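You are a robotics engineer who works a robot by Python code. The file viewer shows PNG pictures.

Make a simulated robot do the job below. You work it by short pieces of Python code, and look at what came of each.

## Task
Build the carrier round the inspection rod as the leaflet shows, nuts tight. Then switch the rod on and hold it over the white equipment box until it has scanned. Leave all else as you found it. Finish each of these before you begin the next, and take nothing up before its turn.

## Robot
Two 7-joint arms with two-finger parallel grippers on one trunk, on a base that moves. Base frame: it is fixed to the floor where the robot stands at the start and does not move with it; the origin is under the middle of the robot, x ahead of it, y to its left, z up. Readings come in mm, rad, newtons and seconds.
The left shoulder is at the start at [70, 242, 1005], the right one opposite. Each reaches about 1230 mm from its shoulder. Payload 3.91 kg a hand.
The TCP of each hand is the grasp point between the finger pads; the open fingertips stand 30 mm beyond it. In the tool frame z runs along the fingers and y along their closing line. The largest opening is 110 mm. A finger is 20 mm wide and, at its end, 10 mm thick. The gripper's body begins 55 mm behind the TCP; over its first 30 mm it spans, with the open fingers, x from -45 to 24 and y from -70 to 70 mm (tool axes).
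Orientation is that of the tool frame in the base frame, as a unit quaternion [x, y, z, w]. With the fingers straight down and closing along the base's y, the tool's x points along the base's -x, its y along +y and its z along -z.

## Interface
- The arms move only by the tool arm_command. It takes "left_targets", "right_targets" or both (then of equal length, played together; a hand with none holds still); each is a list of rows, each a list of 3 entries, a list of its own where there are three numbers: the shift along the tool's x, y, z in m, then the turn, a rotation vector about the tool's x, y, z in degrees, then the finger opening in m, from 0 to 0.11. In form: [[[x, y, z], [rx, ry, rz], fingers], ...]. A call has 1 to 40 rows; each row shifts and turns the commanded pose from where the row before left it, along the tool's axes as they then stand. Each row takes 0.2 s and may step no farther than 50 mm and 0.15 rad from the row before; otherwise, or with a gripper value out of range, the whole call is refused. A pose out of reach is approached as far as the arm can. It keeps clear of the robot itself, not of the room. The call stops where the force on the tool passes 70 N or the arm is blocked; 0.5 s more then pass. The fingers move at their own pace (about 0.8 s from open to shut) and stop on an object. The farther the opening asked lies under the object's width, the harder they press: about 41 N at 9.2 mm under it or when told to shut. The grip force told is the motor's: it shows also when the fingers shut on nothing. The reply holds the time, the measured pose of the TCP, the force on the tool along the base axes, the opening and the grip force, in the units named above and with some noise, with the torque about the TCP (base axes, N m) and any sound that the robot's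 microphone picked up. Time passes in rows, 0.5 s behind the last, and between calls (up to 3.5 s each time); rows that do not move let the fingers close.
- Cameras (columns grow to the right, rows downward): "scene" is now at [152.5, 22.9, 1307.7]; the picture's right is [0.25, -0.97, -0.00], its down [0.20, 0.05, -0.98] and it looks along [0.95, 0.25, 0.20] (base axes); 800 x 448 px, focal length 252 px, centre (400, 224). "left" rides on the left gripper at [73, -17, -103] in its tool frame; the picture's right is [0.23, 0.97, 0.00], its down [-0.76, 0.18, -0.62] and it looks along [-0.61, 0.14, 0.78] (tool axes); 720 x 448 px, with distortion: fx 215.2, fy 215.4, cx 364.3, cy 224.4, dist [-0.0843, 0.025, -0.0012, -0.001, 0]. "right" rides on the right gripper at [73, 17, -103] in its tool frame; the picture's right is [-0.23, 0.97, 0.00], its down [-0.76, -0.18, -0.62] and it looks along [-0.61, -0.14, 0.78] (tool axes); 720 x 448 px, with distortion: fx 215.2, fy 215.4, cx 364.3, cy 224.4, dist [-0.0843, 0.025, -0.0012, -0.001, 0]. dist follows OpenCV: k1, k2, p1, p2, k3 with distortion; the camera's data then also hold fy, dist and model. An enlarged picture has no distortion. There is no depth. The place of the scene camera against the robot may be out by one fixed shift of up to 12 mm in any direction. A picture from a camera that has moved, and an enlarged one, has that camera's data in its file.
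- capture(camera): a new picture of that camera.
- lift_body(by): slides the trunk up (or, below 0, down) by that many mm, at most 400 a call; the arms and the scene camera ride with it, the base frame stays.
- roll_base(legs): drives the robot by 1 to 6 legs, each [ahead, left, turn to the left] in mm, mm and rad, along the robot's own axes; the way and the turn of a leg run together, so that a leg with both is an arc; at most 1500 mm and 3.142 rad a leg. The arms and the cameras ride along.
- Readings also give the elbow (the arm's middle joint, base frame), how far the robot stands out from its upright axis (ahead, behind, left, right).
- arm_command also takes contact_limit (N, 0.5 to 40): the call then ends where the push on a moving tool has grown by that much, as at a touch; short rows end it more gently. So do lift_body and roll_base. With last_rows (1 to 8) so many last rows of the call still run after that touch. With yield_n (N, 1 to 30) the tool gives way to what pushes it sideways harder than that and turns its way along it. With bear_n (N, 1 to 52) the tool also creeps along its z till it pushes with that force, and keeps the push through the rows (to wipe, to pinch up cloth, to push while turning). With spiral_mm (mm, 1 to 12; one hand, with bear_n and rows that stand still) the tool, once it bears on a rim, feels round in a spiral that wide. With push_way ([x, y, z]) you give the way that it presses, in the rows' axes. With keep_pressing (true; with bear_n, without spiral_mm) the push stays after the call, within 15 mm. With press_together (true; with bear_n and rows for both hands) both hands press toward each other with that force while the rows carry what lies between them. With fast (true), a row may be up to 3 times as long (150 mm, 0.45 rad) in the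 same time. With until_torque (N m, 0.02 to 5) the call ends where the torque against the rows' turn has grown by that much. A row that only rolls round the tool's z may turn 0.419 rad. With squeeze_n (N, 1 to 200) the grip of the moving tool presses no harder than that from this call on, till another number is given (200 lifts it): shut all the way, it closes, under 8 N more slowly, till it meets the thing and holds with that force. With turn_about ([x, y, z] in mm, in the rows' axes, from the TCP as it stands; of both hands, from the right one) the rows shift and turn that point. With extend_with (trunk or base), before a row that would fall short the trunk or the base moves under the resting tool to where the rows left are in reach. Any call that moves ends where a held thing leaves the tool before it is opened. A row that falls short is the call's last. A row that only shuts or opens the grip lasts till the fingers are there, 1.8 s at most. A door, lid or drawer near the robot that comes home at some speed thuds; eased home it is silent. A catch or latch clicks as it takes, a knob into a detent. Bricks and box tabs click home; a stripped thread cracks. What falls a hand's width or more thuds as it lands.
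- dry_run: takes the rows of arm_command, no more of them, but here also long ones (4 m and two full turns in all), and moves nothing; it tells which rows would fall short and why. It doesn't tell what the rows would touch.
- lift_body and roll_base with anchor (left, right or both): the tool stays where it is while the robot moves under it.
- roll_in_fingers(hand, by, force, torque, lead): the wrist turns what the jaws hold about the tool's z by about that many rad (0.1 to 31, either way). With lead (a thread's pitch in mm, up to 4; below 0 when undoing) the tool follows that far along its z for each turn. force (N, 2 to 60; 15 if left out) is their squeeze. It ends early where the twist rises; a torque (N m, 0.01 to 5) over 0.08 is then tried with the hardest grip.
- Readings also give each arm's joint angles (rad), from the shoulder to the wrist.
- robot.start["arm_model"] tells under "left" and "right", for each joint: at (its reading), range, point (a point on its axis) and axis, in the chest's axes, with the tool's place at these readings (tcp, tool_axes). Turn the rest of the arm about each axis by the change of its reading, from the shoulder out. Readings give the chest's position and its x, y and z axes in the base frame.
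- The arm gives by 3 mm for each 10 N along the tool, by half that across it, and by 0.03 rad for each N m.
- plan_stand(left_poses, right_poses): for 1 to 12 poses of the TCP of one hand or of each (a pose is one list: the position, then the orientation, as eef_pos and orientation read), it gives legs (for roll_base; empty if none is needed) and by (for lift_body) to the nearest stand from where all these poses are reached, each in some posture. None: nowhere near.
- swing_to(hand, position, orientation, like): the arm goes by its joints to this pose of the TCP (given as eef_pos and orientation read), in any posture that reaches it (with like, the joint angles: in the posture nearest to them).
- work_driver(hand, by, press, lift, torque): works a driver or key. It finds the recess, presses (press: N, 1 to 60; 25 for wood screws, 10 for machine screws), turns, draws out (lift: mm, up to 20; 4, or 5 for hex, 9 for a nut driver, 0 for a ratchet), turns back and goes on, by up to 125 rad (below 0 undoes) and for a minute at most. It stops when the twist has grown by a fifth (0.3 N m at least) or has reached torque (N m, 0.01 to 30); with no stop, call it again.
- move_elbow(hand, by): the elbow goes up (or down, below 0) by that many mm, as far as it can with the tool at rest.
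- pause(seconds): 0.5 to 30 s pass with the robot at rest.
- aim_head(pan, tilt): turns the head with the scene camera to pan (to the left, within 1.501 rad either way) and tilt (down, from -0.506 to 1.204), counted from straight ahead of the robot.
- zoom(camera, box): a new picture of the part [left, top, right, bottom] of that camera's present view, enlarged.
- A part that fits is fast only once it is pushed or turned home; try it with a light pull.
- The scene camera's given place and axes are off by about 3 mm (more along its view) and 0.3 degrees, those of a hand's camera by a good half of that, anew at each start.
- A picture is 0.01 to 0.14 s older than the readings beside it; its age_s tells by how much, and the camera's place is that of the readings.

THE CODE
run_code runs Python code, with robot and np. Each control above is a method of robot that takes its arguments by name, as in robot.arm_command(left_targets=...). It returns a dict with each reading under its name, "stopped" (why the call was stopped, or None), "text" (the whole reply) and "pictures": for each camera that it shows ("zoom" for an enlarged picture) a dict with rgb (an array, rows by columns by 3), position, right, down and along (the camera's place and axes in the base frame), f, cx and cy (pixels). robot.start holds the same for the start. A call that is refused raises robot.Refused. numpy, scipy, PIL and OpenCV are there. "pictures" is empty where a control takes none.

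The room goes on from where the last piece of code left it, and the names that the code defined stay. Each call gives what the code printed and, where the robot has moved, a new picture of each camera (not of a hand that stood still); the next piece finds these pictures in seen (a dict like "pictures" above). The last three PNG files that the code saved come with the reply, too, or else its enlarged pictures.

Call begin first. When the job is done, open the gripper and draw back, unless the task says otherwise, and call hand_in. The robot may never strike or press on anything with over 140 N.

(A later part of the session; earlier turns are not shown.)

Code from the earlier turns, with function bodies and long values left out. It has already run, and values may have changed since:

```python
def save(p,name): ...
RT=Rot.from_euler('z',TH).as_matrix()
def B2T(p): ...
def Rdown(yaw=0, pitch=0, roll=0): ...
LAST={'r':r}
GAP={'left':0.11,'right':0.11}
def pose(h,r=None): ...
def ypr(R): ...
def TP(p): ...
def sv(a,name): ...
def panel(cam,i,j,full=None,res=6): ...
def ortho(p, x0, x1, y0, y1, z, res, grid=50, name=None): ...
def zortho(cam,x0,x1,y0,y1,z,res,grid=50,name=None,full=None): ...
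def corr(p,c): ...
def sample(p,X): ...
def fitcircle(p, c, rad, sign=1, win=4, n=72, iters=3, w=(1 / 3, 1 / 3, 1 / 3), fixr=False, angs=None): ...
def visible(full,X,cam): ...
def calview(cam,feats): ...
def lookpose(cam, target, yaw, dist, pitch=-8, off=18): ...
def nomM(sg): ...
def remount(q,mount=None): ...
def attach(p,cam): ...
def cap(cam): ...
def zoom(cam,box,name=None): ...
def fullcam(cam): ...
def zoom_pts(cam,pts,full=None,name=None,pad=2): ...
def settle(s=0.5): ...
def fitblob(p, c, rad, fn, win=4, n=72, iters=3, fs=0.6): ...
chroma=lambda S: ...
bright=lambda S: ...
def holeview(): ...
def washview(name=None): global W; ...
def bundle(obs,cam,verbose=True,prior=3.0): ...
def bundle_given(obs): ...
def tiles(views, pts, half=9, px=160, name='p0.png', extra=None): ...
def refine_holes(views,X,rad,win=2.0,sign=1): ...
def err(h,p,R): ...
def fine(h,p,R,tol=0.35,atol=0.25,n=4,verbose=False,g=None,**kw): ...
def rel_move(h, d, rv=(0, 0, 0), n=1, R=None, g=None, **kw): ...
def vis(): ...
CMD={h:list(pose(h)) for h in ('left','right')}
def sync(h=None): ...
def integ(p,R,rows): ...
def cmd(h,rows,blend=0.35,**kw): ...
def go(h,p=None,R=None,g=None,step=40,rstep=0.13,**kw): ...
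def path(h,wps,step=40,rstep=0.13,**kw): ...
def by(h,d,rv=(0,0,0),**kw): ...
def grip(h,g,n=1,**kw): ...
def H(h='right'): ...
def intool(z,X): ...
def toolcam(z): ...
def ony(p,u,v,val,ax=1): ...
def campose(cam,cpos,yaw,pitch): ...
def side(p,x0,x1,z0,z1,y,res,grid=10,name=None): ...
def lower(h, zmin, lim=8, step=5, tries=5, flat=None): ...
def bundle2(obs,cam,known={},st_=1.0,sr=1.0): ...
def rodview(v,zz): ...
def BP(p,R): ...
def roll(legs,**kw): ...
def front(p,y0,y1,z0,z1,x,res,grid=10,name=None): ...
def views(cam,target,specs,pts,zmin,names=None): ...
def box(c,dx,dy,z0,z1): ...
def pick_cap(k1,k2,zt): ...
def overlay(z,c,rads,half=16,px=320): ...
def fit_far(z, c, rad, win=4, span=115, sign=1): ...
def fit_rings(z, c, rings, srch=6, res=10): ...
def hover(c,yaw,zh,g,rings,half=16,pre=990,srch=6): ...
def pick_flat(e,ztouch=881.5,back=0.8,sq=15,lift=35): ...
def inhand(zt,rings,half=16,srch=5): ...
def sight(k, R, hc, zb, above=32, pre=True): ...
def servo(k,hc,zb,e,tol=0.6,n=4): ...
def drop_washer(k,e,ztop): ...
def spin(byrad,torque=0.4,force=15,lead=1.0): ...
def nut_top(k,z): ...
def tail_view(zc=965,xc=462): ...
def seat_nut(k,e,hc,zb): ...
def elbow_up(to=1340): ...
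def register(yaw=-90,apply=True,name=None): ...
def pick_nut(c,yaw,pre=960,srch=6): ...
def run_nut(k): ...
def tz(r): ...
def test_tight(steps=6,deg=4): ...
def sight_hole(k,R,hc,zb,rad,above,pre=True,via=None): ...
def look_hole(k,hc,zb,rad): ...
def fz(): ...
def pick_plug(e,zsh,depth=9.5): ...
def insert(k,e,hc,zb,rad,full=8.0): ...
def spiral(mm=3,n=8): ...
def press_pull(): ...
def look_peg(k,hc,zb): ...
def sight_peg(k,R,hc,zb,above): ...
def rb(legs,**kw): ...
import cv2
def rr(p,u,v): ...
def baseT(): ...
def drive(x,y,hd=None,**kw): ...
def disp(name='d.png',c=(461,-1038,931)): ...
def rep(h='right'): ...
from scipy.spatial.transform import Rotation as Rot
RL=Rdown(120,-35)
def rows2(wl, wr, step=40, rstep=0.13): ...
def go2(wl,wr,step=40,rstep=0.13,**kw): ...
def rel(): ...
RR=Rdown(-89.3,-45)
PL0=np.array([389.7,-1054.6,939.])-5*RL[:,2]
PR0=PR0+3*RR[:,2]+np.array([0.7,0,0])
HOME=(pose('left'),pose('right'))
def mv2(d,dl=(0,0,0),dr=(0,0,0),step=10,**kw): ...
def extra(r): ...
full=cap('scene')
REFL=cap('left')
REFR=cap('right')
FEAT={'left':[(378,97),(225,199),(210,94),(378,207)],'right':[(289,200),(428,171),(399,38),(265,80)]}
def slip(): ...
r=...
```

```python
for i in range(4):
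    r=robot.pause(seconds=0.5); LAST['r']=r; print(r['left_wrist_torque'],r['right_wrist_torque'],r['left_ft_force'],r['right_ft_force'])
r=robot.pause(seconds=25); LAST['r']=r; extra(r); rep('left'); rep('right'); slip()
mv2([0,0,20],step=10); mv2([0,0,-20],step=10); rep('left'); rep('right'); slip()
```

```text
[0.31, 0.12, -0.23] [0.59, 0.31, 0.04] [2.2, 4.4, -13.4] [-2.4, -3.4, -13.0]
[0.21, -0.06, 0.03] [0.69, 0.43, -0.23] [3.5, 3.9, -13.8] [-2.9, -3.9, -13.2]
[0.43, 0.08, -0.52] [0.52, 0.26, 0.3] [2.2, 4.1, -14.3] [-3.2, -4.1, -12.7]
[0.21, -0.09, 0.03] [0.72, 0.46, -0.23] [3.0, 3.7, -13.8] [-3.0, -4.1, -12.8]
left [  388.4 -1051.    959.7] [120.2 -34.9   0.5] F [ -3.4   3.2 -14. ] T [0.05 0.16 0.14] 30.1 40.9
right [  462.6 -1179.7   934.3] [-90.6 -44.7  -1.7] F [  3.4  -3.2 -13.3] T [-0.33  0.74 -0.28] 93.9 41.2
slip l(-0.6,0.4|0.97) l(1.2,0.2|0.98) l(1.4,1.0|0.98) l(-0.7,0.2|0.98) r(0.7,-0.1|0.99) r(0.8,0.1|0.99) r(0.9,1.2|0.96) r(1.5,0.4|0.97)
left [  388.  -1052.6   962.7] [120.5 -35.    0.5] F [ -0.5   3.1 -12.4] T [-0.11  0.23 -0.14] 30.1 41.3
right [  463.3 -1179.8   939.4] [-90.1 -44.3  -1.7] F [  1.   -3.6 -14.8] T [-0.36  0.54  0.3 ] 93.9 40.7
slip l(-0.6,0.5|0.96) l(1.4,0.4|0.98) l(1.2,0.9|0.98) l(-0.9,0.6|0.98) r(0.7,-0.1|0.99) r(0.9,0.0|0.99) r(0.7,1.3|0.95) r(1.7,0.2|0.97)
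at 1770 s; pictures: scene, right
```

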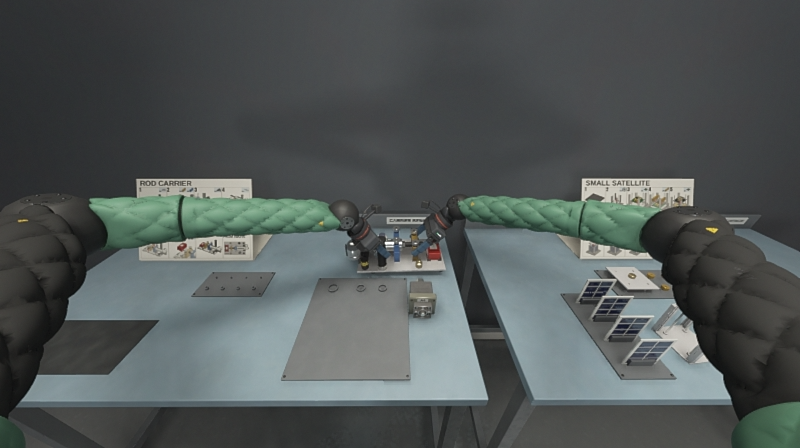

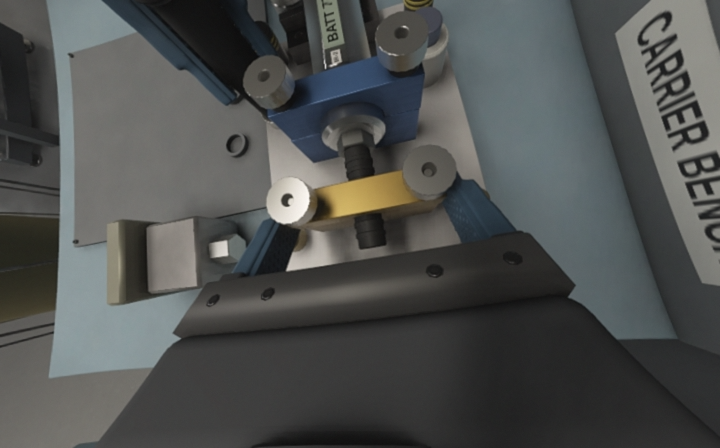

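```python
CMDH={h:(CMD[h][0].copy(),CMD[h][1].copy()) for h in('left','right')}
BASE_H=baseT(); print(BASE_H, LAST['r']['trunk travel left (down, up)'])
def bodyM():
    x,y,h=baseT(); c,s=np.cos(h),np.sin(h)
    return np.array([x,y,LAST['r']['chest position'][2]]),np.array([[c,-s,0],[s,c,0],[0,0,1]])
def ride(fn):
    o0,M0=bodyM(); keep={h:(CMD[h][0].copy(),CMD[h][1].copy()) for h in('left','right')}
    r=fn(); LAST['r']=r
    o1,M1=bodyM()
    for h in keep: CMD[h]=(o1+M1@M0.T@(keep[h][0]-o0),M1@M0.T@keep[h][1])
    GAP['left']=GAP['right']=0.0
    return r
def chk():
    Fl,Tl=rep('left'); Fr,Tr=rep('right'); slip()
r=ride(lambda: robot.lift_body(by=230)); extra(r); print(r['stopped']); chk()
r=ride(lambda: drive(-730,-1113)); chk()
```

```text
(np.float64(-430.1849656974484), np.float64(-1114.0519490974762), 0.0019999999999997797) [-688.0, 252.0]
None
left [  388.  -1054.   1192.2] [120.5 -35.    0.5] F [ -0.3   4.2 -13.9] T [-0.08  0.33 -0.14] 30.1 41.2
right [  464.3 -1179.6  1167.4] [-90.2 -44.7  -1.8] F [  1.2  -5.1 -13.2] T [-0.19  0.54  0.39] 93.9 40.4
slip l(-1.0,0.3|0.95) l(1.0,0.9|0.98) l(1.1,1.6|0.98) l(-1.4,0.4|0.88) r(0.7,-0.2|0.99) r(0.8,0.0|0.98) r(0.5,1.2|0.88) r(1.8,0.3|0.96)
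stopped None [883.1, -2117.2, -1.42] [966.0, 270.0, 660.0, 628.0]
baseT [ -730.931 -1113.65      0.007]
left [   84.6 -1053.3  1193.8] [120.2 -35.    0.5] F [ -1.6   4.1 -13. ] T [ 0.01  0.24 -0.07] 30.1 41.0
right [  159.9 -1180.8  1170.9] [-90.1 -44.4  -1.5] F [  2.5  -3.2 -14.1] T [-0.4   0.6   0.14] 93.9 40.4
slip l(-1.2,-0.2|0.92) l(1.3,0.9|0.88) l(0.7,1.5|0.94) l(-1.1,0.8|0.94) r(0.8,-0.2|0.99) r(0.9,-0.3|0.96) r(0.2,1.2|0.90) r(1.4,0.7|0.93)
at 1777 s; pictures: scene, right, left
```

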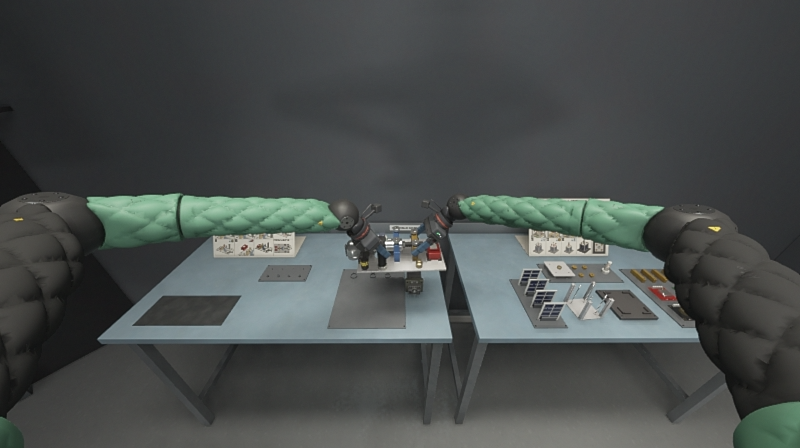

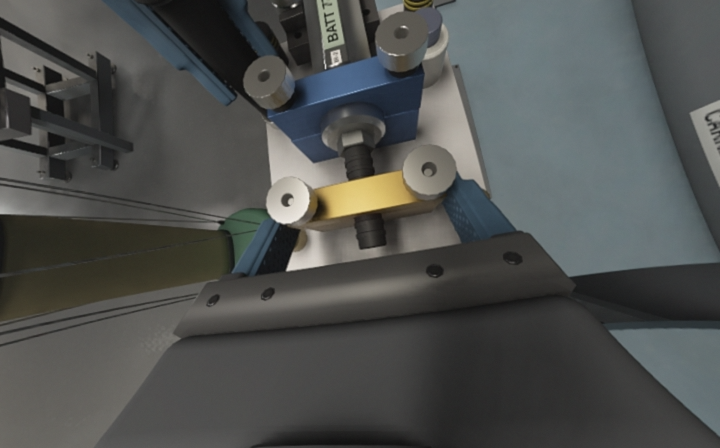

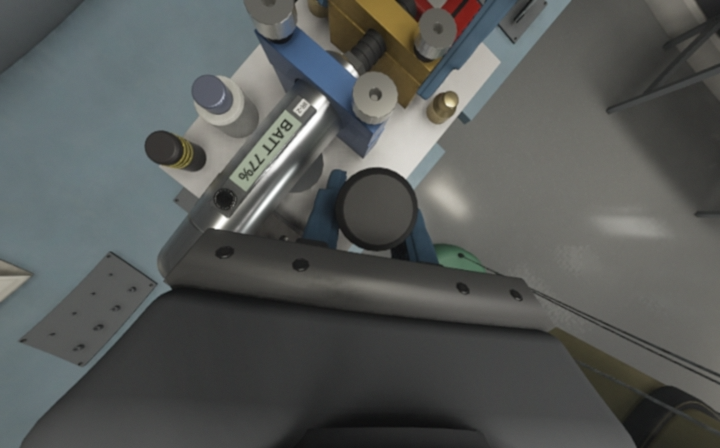

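```python
r=ride(lambda: drive(-1400,-1520)); chk()
if not r['stopped']:
    r=ride(lambda: drive(-2520,-1560)); chk()
robot.aim_head(pan=1.3,tilt=0.45); save(cap('scene'),'l1.png')
robot.aim_head(pan=0,tilt=0.35)
```

```text
stopped None [391.5, -1521.5, -1.423] [967.0, 270.0, 660.0, 629.0]
baseT [-1390.93  -1514.812     0.004]
left [ -574.3 -1455.8  1192.6] [120.1 -35.1   0.5] F [ -1.   -0.8 -13.2] T [0.   0.28 0.12] 30.1 40.9
right [ -499.7 -1583.3  1167.5] [-90.5 -44.7  -1.9] F [  0.3  -0.6 -14.3] T [-0.42  0.6  -0.24] 93.9 41.1
slip l(-1.7,-0.9|0.81) l(-5.8,-0.0|0.54) l(0.2,1.9|0.78) l(-2.0,0.3|0.86) r(0.7,-0.4|0.98) r(1.1,-0.4|0.91) r(1.0,1.3|0.70) r(1.7,0.5|0.91)
stopped None [191.1, -424.7, -1.433] [969.0, 269.0, 660.0, 628.0]
baseT [-2505.128 -1555.971    -0.006]
left [-1690.5 -1504.5  1191.3] [119.6 -34.9   0.8] F [ -0.8  -0.4 -13.3] T [-0.17  0.3  -0.18] 30.1 41.2
right [-1616.  -1632.5  1165.7] [-91.1 -44.6  -2. ] F [  0.5   0.3 -14.8] T [-0.21  0.53  0.08] 93.9 41.2
slip l(-2.2,-0.6|0.77) l(14.0,14.0|0.52) l(14.0,14.0|0.34) l(-1.2,0.6|0.84) r(1.7,-0.2|0.83) r(1.1,-0.6|0.89) r(2.4,1.0|0.61) r(3.8,0.9|0.48)
at 1791 s; pictures: scene, right, left, l1.png
```

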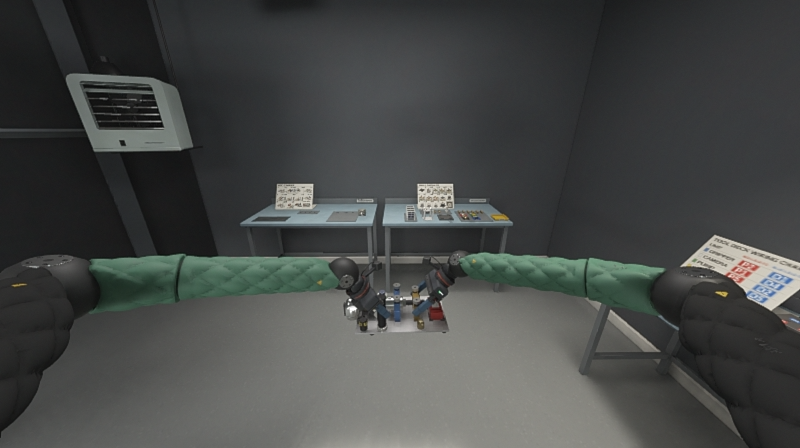

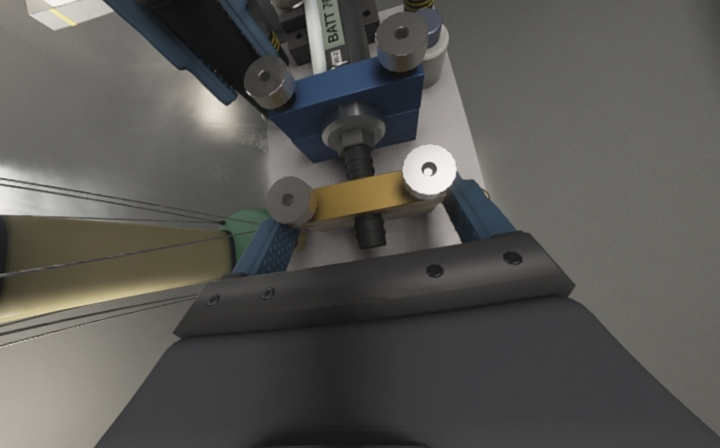

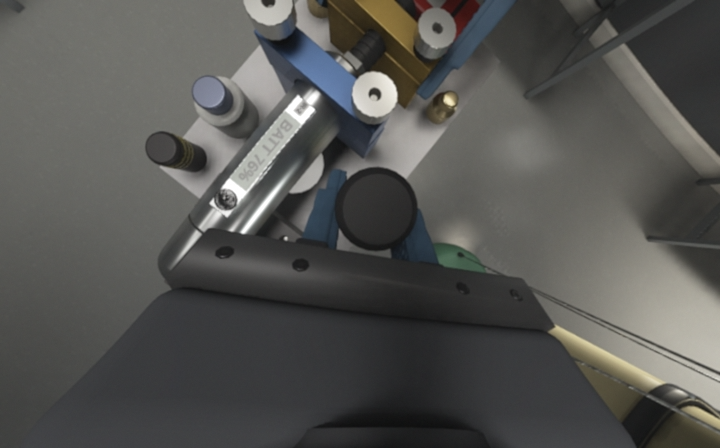

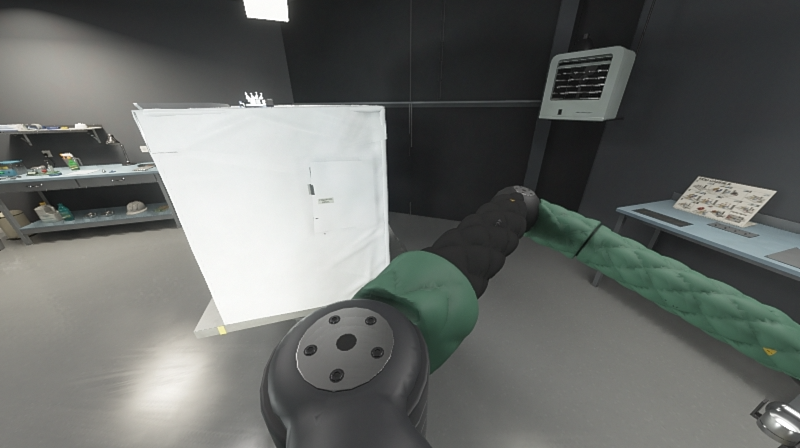

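```python
r=ride(lambda: drive(-2450,-1500,np.pi/2)); chk()
robot.aim_head(pan=0,tilt=0.1)
def fwd():
    h=baseT()[2]; return np.array([np.cos(h),np.sin(h),0])
def balance():
    r=LAST['r']
    Fl=RT.T@np.array(r.get('left_mean force',r['left_ft_force'])); Fr=RT.T@np.array(r.get('right_mean force',r['right_ft_force']))
    I=(Fr-Fl)/2   # internal force on the right tool
    c=np.where(np.abs(I)>3,I/2.5,0); return np.clip(c,-3,3),I
for k in range(3):
    c,I=balance()
    r=mv2(np.array([0,0,115])-fwd()*35,dl=-c/2,dr=c/2,step=12); settle(0.5)
    print('corr',np.round(c,1)); chk(); print('elb',np.round(B2T(np.array(LAST['r']['left_elbow']))),np.round(B2T(np.array(LAST['r']['right_elbow']))))
    if r['stopped'] or np.abs(balance()[1]).max()>10: break
```

```text
stopped None [258.0, -467.4, 0.139] [969.0, 269.0, 665.0, 625.0]
baseT [-2453.282 -1495.88      1.566]
left [-2510.   -679.3  1191.2] [-149.8  -35.6    1.7] F [ -0.6  -0.9 -15.2] T [-0.25 -0.19  0.18] 30.1 40.7
right [-2381.7  -605.2  1168.7] [ -1.4 -43.7  -2.8] F [ -0.2   0.5 -11.9] T [-0.74  0.02 -0.23] 93.9 40.9
slip l(-3.1,0.8|0.88) l(12.2,6.2|0.60) l(-3.9,3.9|0.26) l(-1.8,0.0|0.73) r(2.2,-0.3|0.72) r(0.9,0.0|0.84) r(2.2,0.8|0.63) r(3.8,1.2|0.39)
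corr [0. 0. 0.]
left [-2510.3  -714.2  1307.1] [-149.   -36.2    2.8] F [  1.3   3.6 -14.3] T [-0.24 -0.14  0.19] 30.1 41.3
right [-2383.   -638.3  1284.2] [ -0.9 -42.6  -3.2] F [ -1.   -3.6 -13.2] T [-0.58 -0.2   0.24] 93.9 41.4
slip l(-4.5,0.5|0.81) l(12.7,7.0|0.60) l(-4.3,4.9|0.29) l(-1.8,-0.1|0.71) r(2.8,0.3|0.57) r(1.0,0.0|0.82) r(2.1,0.7|0.62) r(2.9,1.2|0.39)
elb [-3050. -1022.  1516.] [-1895.  -991.  1502.]
corr [ 0.  -1.4  0. ]
left [-2512.9  -747.7  1423.1] [-149.   -36.1    2.5] F [  4.1   5.9 -15.7] T [-0.29 -0.35  0.06] 30.1 40.9
right [-2386.1  -670.8  1400. ] [ -1.  -42.8  -3.1] F [ -4.7  -5.8 -11.5] T [-0.59  0.16  0.32] 93.9 40.5
slip l(-4.8,0.8|0.80) l(4.2,3.0|0.20) l(-3.5,-0.0|0.29) l(-1.8,-0.3|0.68) r(2.4,0.3|0.67) r(0.7,-0.0|0.79) r(1.9,0.6|0.60) r(2.7,1.3|0.37)
elb [-3063. -1040.  1576.] [-1879. -1010.  1558.]
corr [-1.8 -2.3  0. ]
left [-2515.9  -780.   1538.6] [-149.   -36.1    2.5] F [ -1.1   3.  -13.7] T [-0.3  -0.26  0.02] 30.1 41.1
right [-2388.   -703.9  1517.7] [ -0.8 -42.4  -2.9] F [  1.3  -2.6 -13.2] T [-0.47 -0.03  0.45] 93.9 40.9
slip l(-4.8,0.9|0.80) l(13.1,8.3|0.56) l(-3.2,0.4|0.34) l(-1.7,0.5|0.67) r(2.4,0.1|0.69) r(0.6,0.0|0.73) r(1.3,0.4|0.58) r(13.4,10.2|0.44)
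elb [-3065. -1060.  1627.] [-1876. -1028.  1610.]
at 1808 s; pictures: scene, right, left
```

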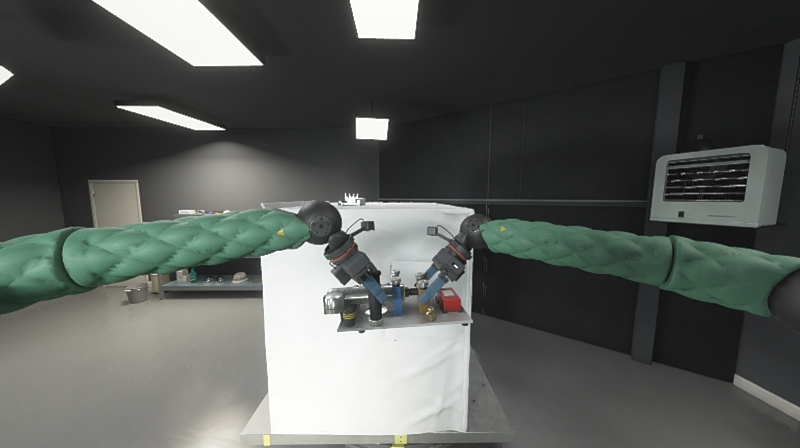

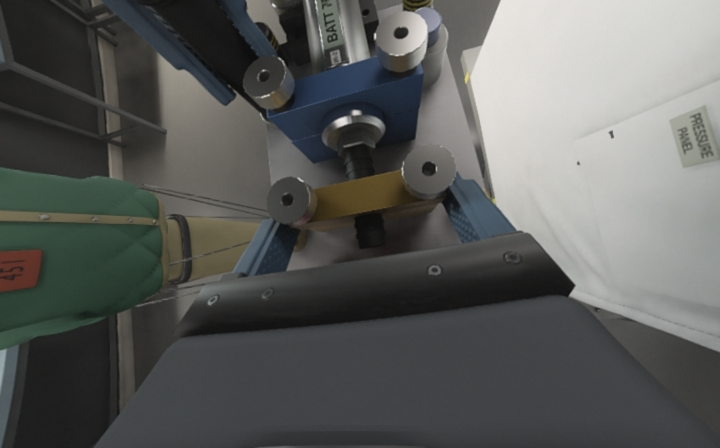

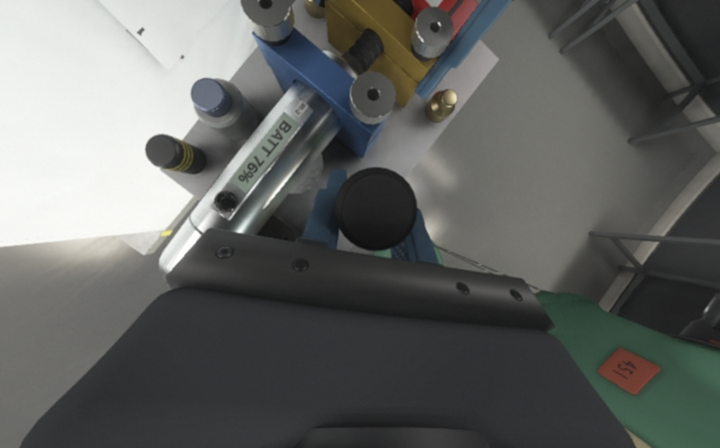

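```python
d=np.array([0,0,360.])
L,Rr=rows2([(CMD['left'][0]+d,CMD['left'][1],0.0),(CMD['left'][0]+d+fwd()*100,CMD['left'][1],0.0)],[(CMD['right'][0]+d,CMD['right'][1],0.0),(CMD['right'][0]+d+fwd()*100,CMD['right'][1],0.0)],step=60)
dr=robot.dry_run(left_targets=L,right_targets=Rr); print(dr['text'])
if dr['text'].startswith('every'):
  for k in range(3):
    c,I=balance()
    r=mv2(np.array([0,0,118]),dl=-c/2,dr=c/2,step=12); settle(0.5)
    print('corr',np.round(c,1)); rep('left'); rep('right'); print('elb',np.round(B2T(np.array(LAST['r']['left_elbow']))),np.round(B2T(np.array(LAST['r']['right_elbow']))))
    if r['stopped'] or np.abs(balance()[1]).max()>10: break
rel()
robot.aim_head(pan=0,tilt=0.0)
```

```text
every row is in reach
corr [0. 0. 0.]
left [-2517.3  -777.3  1656.1] [-148.8  -36.2    2.6] F [  0.7   7.3 -14.2] T [-0.25 -0.37  0.08] 30.5 40.9
right [-2390.7  -698.8  1634. ] [ -0.2 -42.5  -2.7] F [ -0.8  -6.5 -13.3] T [-0.45 -0.02  0.64] 93.9 40.4
elb [-3044. -1062.  1672.] [-1893. -1029.  1659.]
corr [ 0.  -2.8  0. ]
left [-2520.4  -774.1  1772.9] [-149.   -36.1    2.5] F [ -2.5   4.1 -13.8] T [-0.26 -0.24  0.05] 30.5 40.8
right [-2394.7  -696.   1750. ] [ -0.2 -42.5  -2.7] F [  2.3  -4.1 -13.5] T [-0.44 -0.11  0.66] 93.9 40.6
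elb [-3015. -1064.  1719.] [-1928. -1029.  1712.]
corr [ 0.  -1.6  0. ]
left [-2523.2  -770.4  1889.8] [-149.1  -36.     2.5] F [ -1.7   4.8 -14.5] T [-0.29 -0.14  0.01] 30.5 40.7
right [-2396.4  -694.6  1868.4] [ -0.3 -42.5  -2.9] F [  2.   -4.3 -13. ] T [-0.47 -0.1   0.68] 93.9 40.4
elb [-2971. -1071.  1772.] [-1980. -1033.  1764.]
L [-2523.2  -770.4  1889.8] [-149.1  -36.     2.5] R-L [126.9  75.8 -21.4] [ -0.3 -42.5  -2.9] qL [ 2.26  0.6  -1.41  1.47 -0.98  1.49  0.04] qR [ 2.2   0.5  -1.53  1.19 -0.63  1.52 -0.66] elb [-2971. -1071.  1772.] [-1980. -1033.  1764.]
at 1819 s; pictures: scene, right, left
```

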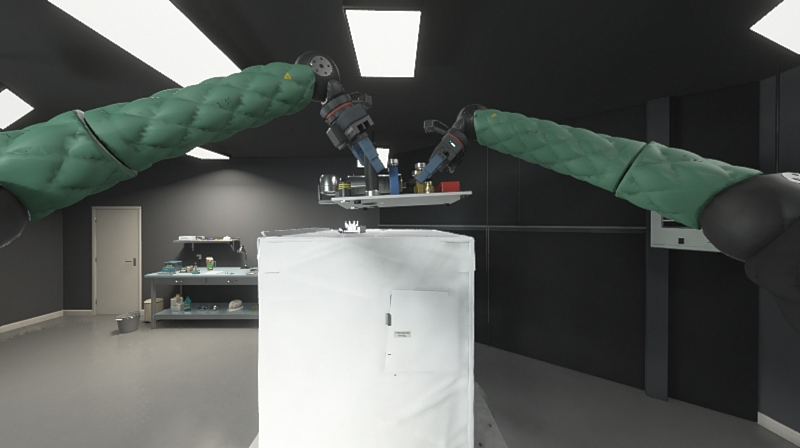

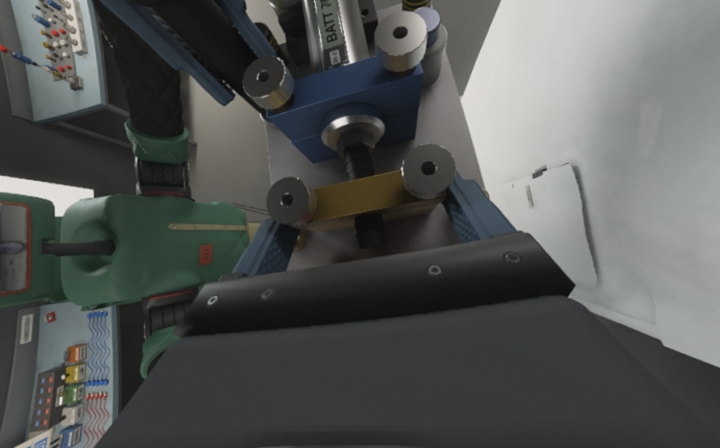

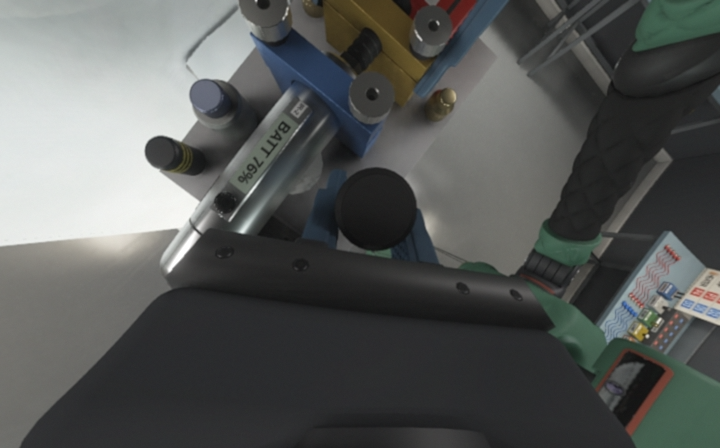

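```python
def rot2(rv,d=(0,0,0)):
    Q=Rot.from_rotvec(np.radians(rv)).as_matrix(); m=(CMD['left'][0]+CMD['right'][0])/2
    return go2([(m+Q@(CMD['left'][0]-m)+np.array(d),Q@CMD['left'][1],0.0)],[(m+Q@(CMD['right'][0]-m)+np.array(d),Q@CMD['right'][1],0.0)],step=8,rstep=0.015)
c,I=balance(); mv2([0,0,0],dl=-c/2,dr=c/2)
rot2([3.5,0,0]); settle(0.5); rep('left'); rep('right')
def dispL(name='d.png'):
    z=zoom('left',[195,85,345,215]); 
    im=np.ascontiguousarray(np.rot90(z['rgb'],2)); 
    if name: sv(im,name)
    return im
r=ride(lambda: drive(-2453,-1130)); rep('left'); rep('right')
full=cap('scene'); save(full,'s1.png')
dispL()
```

```text
left [-2524.5  -770.1  1888. ] [-151.3  -37.8   -1.2] F [ -2.    1.  -13.5] T [-0.33 -0.02 -0.12] 30.5 40.7
right [-2397.1  -691.6  1869.7] [  2.4 -42.5   1.7] F [  1.9  -0.5 -13.6] T [-0.56 -0.33  0.3 ] 93.9 40.9
stopped None [615.8, -411.4, 0.141] [869.0, 270.0, 617.0, 561.0]
baseT [-2457.43  -1133.748     1.568]
left [-2525.3  -404.3  1887.5] [-151.5  -37.8   -1.1] F [ -1.7   1.1 -12.8] T [-0.32 -0.09 -0.1 ] 30.5 41.3
right [-2396.3  -326.7  1871.4] [  2.4 -42.5   1.7] F [  0.9  -0.7 -14.3] T [-0.57 -0.25  0.3 ] 93.9 40.9
at 1827 s; pictures: scene, right, left, s1.png, d.png
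```

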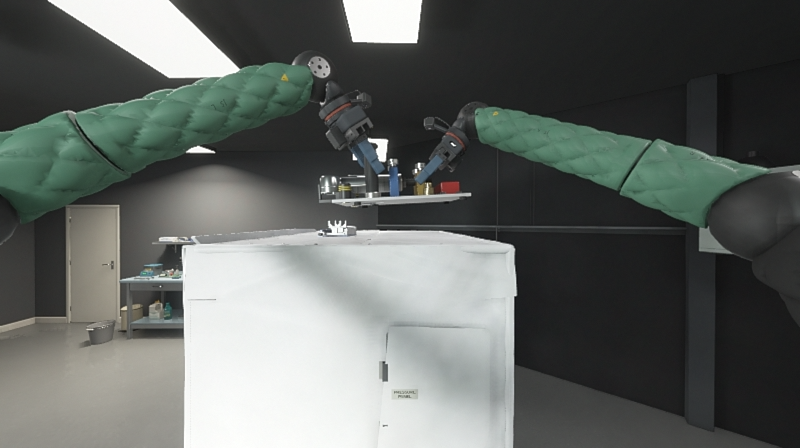

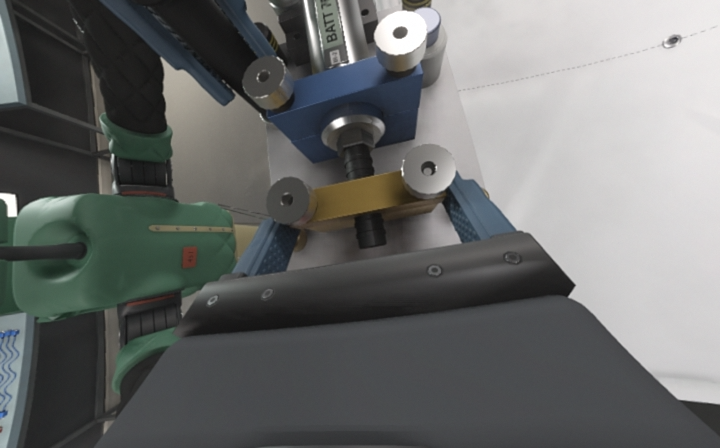

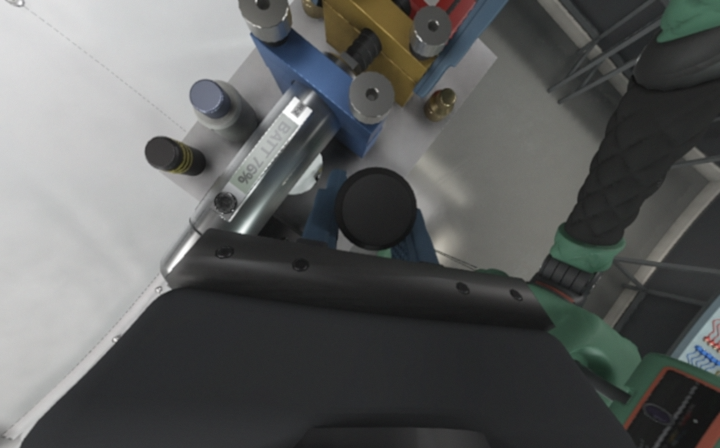

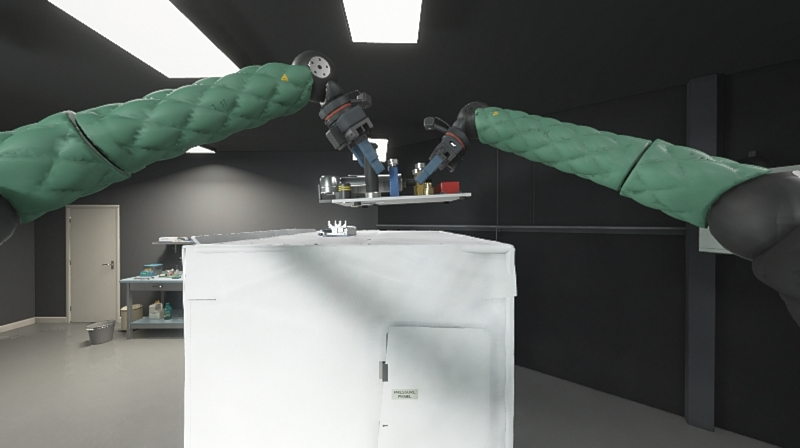

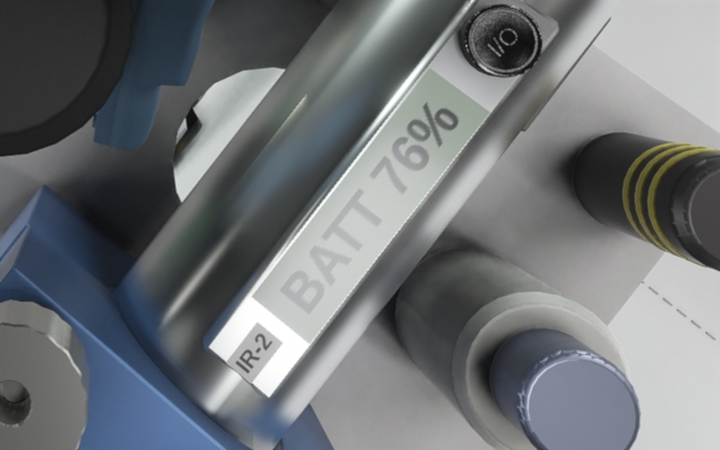

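```python
r=ride(lambda: drive(-2455,-860)); rep('left'); rep('right')
print('elb',np.round(B2T(np.array(LAST['r']['left_elbow']))),np.round(B2T(np.array(LAST['r']['right_elbow']))))
def watch(n=6,dt=1.0):
    ims=[]
    for i in range(n):
        im=dispL(None); M=cv2.getRotationMatrix2D((370,205),-52,0.75); M[:,2]+=np.array([160-370,45-205]); s=cv2.warpAffine(im,M,(320,90))
        s=s.copy(); cv2.putText(s,'%.1f'%LAST['r']['time'],(2,12),0,0.45,(255,255,0),1); ims.append(s)
        if i<n-1:
            r=robot.pause(seconds=dt); LAST['r']=r; extra(r)
    while len(ims)%2: ims.append(np.zeros_like(ims[0]))
    sv(np.vstack([np.hstack(ims[i:i+2]) for i in range(0,len(ims),2)]),'watch.png')
watch(6,1.0)
```

```text
stopped None [886.4, -375.7, 0.133] [869.0, 270.0, 620.0, 558.0]
baseT [-2453.985  -860.825     1.56 ]
left [-2522.1  -131.4  1886.9] [-151.1  -38.3   -0.1] F [ -0.2   0.2 -15.5] T [-0.46 -0.23 -0.06] 30.5 41.1
right [-2394.1   -54.2  1870. ] [  2.  -41.6   1. ] F [  0.4   0.7 -12.7] T [-0.53  0.05 -0.03] 93.9 40.8
elb [-2983.  -434.  1769.] [-1981.  -401.  1769.]
at 1836 s; pictures: scene, right, left, watch.png
```

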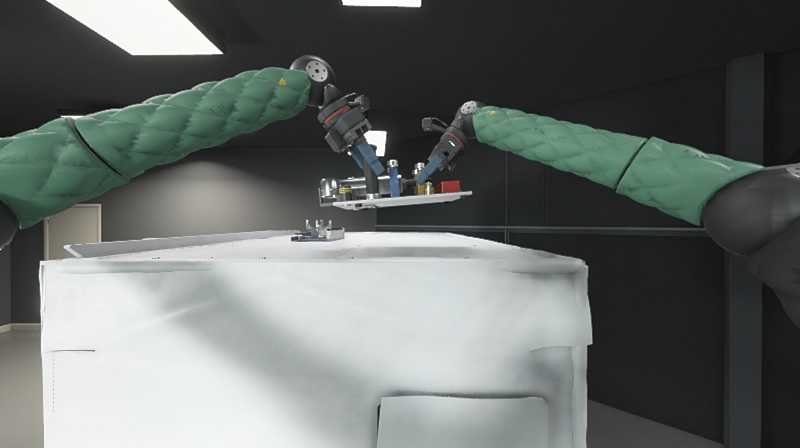

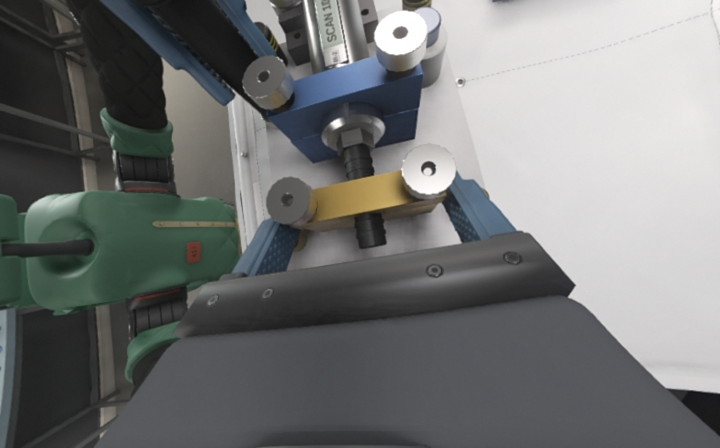

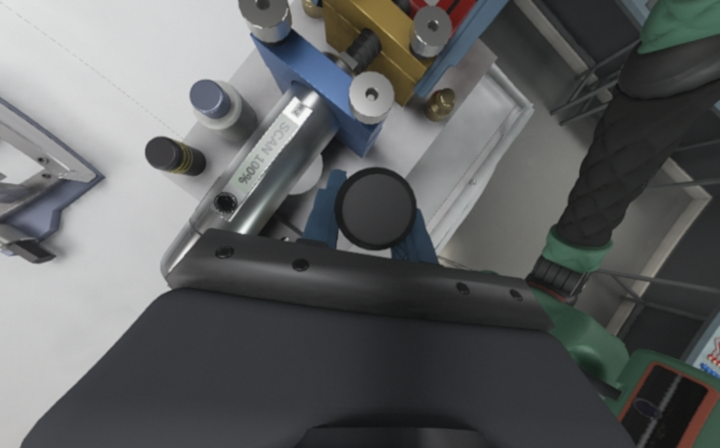

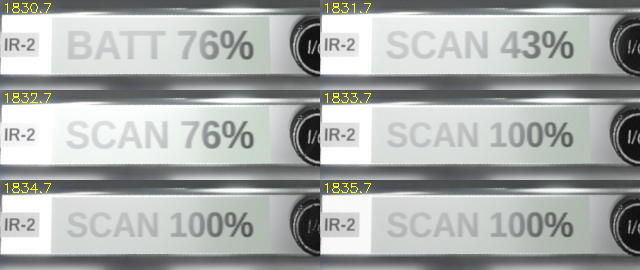

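```python
watch(4,1.5); import shutil; shutil.copy('watch.png','watch0.png')
r=ride(lambda: drive(-2453,-1500)); rep('left'); rep('right')
dispL()
```

```text
stopped None [242.3, -477.7, 0.151] [868.0, 270.0, 620.0, 551.0]
baseT [-2445.338 -1512.894     1.578]
left [-2522.2  -783.   1886.7] [-150.1  -38.9    0.7] F [ -0.8  -2.1 -14.6] T [-0.44 -0.2  -0.08] 30.5 41.1
right [-2394.2  -704.3  1871.6] [  2.2 -40.8   0.5] F [  2.   -0.5 -11.3] T [-0.5  -0.01 -0.04] 93.9 41.2
at 1844 s; pictures: scene, right, left, watch.png, watch0.png, d.png
```

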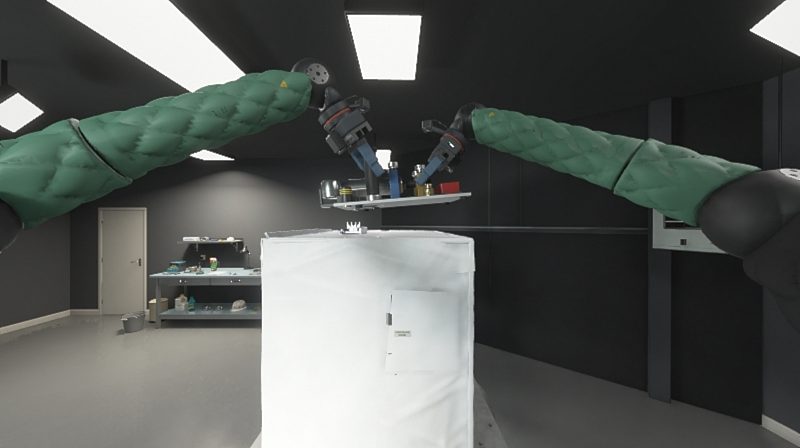

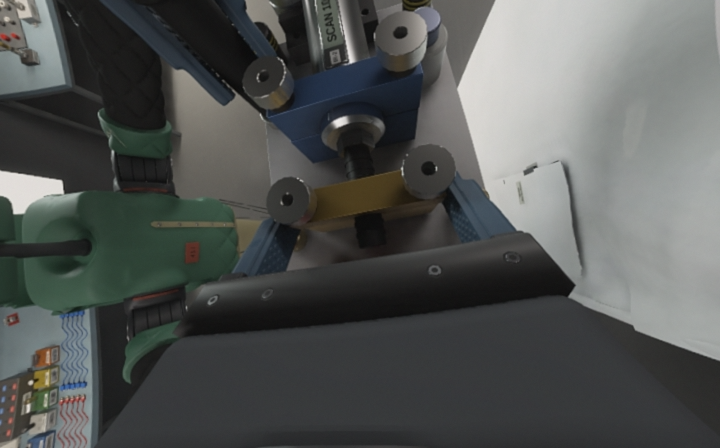

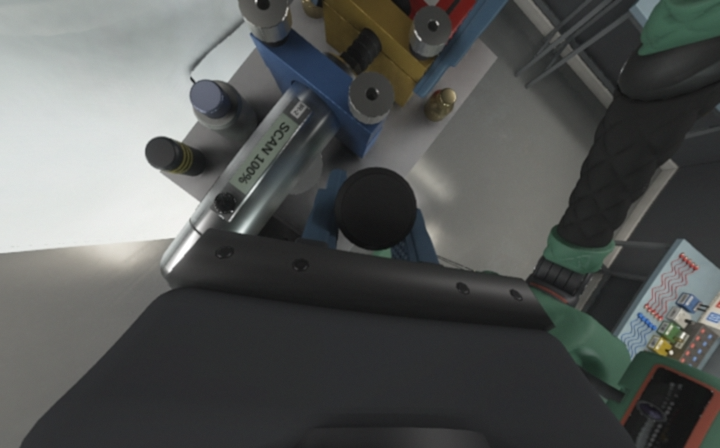

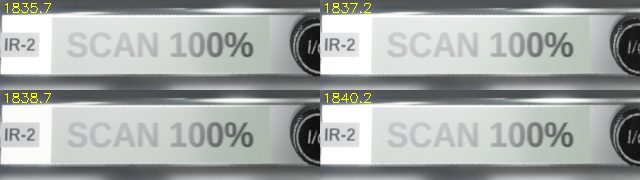

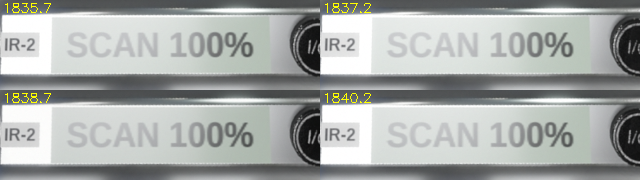

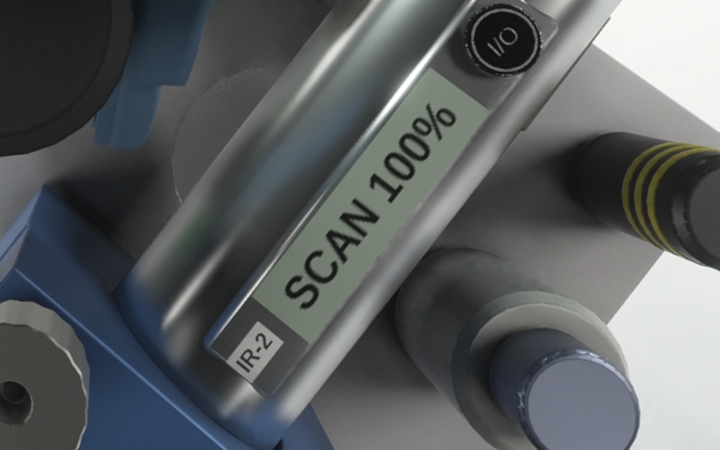

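```python
rot2([0,3,0]); settle(0.5); rep('left'); rep('right')
for k in range(6):
    c,I=balance()
    r=mv2(np.array([0,0,-116])+(fwd()*30 if k>=3 else 0),dl=-c/2,dr=c/2,step=12); settle(0.5)
    print('corr',np.round(c,1)); rep('left'); rep('right')
    if r['stopped'] or np.abs(balance()[1]).max()>10: break
rel()
robot.aim_head(pan=0,tilt=0.5)
```

```text
left [-2520.7  -782.8  1887.1] [-150.4  -36.9    0. ] F [  0.3  -1.3 -14.7] T [-0.33  0.02 -0.04] 30.5 40.9
right [-2394.5  -703.7  1868.4] [  1.7 -42.7  -0. ] F [ -0.3   1.4 -12.1] T [-0.65 -0.19 -0.11] 93.9 41.0
corr [0. 0. 0.]
left [-2513.4  -787.3  1769.4] [-150.8  -36.9   -0. ] F [  3.6  -1.2 -15. ] T [-0.49 -0.36 -0.28] 30.5 40.9
right [-2384.   -709.7  1751.1] [  1.4 -42.9   0. ] F [ -3.3   1.1 -12.4] T [-0.51  0.04 -0.11] 93.9 40.7
corr [-1.4  0.   0. ]
left [-2504.2  -792.1  1656.1] [-150.9  -36.9    0.1] F [  3.7  -4.8 -14.9] T [-0.5  -0.31 -0.52] 30.5 40.5
right [-2376.4  -714.1  1637.2] [  0.9 -42.7   0. ] F [ -3.6   4.7 -12.9] T [-0.55  0.01 -0.32] 93.9 40.9
corr [-1.4  1.9  0. ]
left [-2494.8  -796.1  1539.2] [-150.8  -36.6    0.1] F [  2.8  -4.7 -15.5] T [-0.52 -0.22 -0.34] 30.0 40.7
right [-2367.7  -719.8  1518.3] [  0.8 -42.8  -0.1] F [ -3.    5.1 -11.9] T [-0.6  -0.01 -0.52] 93.9 41.1
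corr [0. 2. 0.]
left [-2486.5  -771.1  1420.2] [-150.6  -36.7    0.1] F [  6.1  -1.3 -14.3] T [-0.48 -0.57 -0.41] 30.0 40.9
right [-2359.2  -695.3  1400.4] [  0.9 -42.8  -0.3] F [ -6.3   1.2 -13. ] T [-0.63  0.13 -0.17] 93.9 40.8
corr [-2.5  0.   0. ]
left [-2478.9  -746.2  1306.1] [-150.7  -36.6    0.2] F [  1.7  -5.  -14.7] T [-0.48 -0.44 -0.48] 30.0 41.1
right [-2351.9  -668.7  1285.3] [  0.7 -42.9  -0.2] F [ -1.8   5.3 -12.3] T [-0.58  0.26 -0.23] 93.9 40.7
corr [0.  2.1 0. ]
left [-2471.6  -721.   1188.6] [-150.4  -36.9    0.1] F [  3.4  -0.8 -14.2] T [-0.43 -0.41 -0.36] 30.0 41.1
right [-2343.7  -644.7  1170.9] [  1.3 -42.6   0.1] F [ -3.8   1.2 -13.4] T [-0.44  0.03 -0.08] 93.9 40.6
L [-2471.6  -721.   1188.6] [-150.4  -36.9    0.1] R-L [127.9  76.3 -17.7] [  1.3 -42.6   0.1] qL [ 1.57  0.7  -1.83  1.9  -1.81  0.69  0.23] qR [ 1.49  0.72 -1.75  1.56 -0.99  0.85 -1.06] elb [-3010. -1001.  1472.] [-1875. -1007.  1438.]
at 1869 s; pictures: scene, right, left
```

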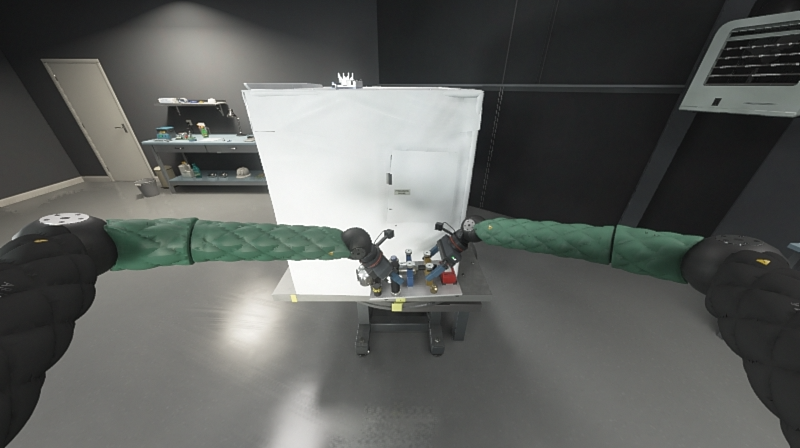

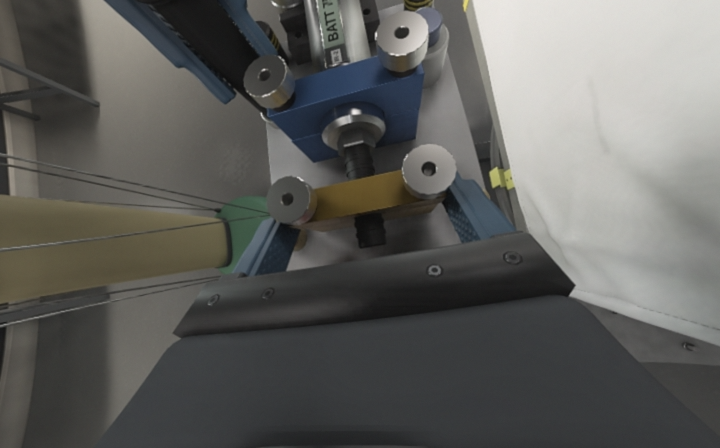

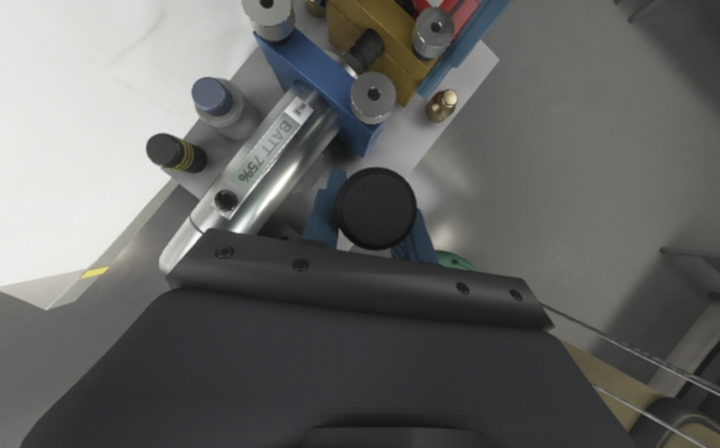

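```python
c,I=balance(); mv2([0,0,0],dl=-c/2,dr=c/2)
r=ride(lambda: drive(-2445,-1550,0)); rep('left'); rep('right')
if not r['stopped']:
    r=ride(lambda: drive(-1400,-1450,0)); rep('left'); rep('right')
if not r['stopped']:
    r=ride(lambda: drive(-750,-1075,0)); rep('left'); rep('right')
dispL()
print(HOME[0][0],ypr(HOME[0][1]),HOME[1][0],ypr(HOME[1][1]))
```

```text
stopped None [202.9, -483.7, -1.418] [934.0, 270.0, 647.0, 666.0]
baseT [-2445.046 -1552.748     0.009]
left [-1659.5 -1529.2  1189.7] [118.8 -36.5  -0.8] F [ -1.8  -1.9 -13.4] T [-0.04  0.42 -0.08] 30.0 40.9
right [-1581.5 -1657.   1169.2] [-88.3 -43.6   0.5] F [  2.7   1.9 -12.8] T [-0.39  0.52 -0.34] 93.9 40.8
stopped None [447.2, -1518.9, -1.442] [934.0, 270.0, 646.0, 668.0]
baseT [-1385.521 -1459.314    -0.015]
left [ -599.2 -1446.3  1189.8] [118.1 -36.5  -0.7] F [ -1.3  -2.  -13.1] T [-0.1   0.41 -0.14] 30.0 41.2
right [ -523.3 -1576.   1168.2] [-89.  -43.5   0.6] F [  1.4  -0.1 -14.4] T [-0.29  0.49  0.  ] 93.9 41.0
stopped None [922.5, -2092.1, -1.42] [933.0, 270.0, 648.0, 667.0]
baseT [ -750.126 -1071.06      0.007]
left [   34.1 -1044.7  1190.3] [118.9 -36.6  -0.9] F [ -1.1  -0.2 -14. ] T [-0.08  0.42 -0.27] 30.0 40.9
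right [  112.3 -1171.7  1168.7] [-88.2 -43.7   0.5] F [  1.1   0.1 -14.2] T [-0.28  0.54  0.1 ] 93.9 40.4
[  387.25  -1052.658   943.9  ] [120.079 -35.174  -0.112] [  464.038 -1181.087   919.2  ] [-89.705 -45.09   -0.68 ]
at 1898 s; pictures: scene, right, left, d.png
```

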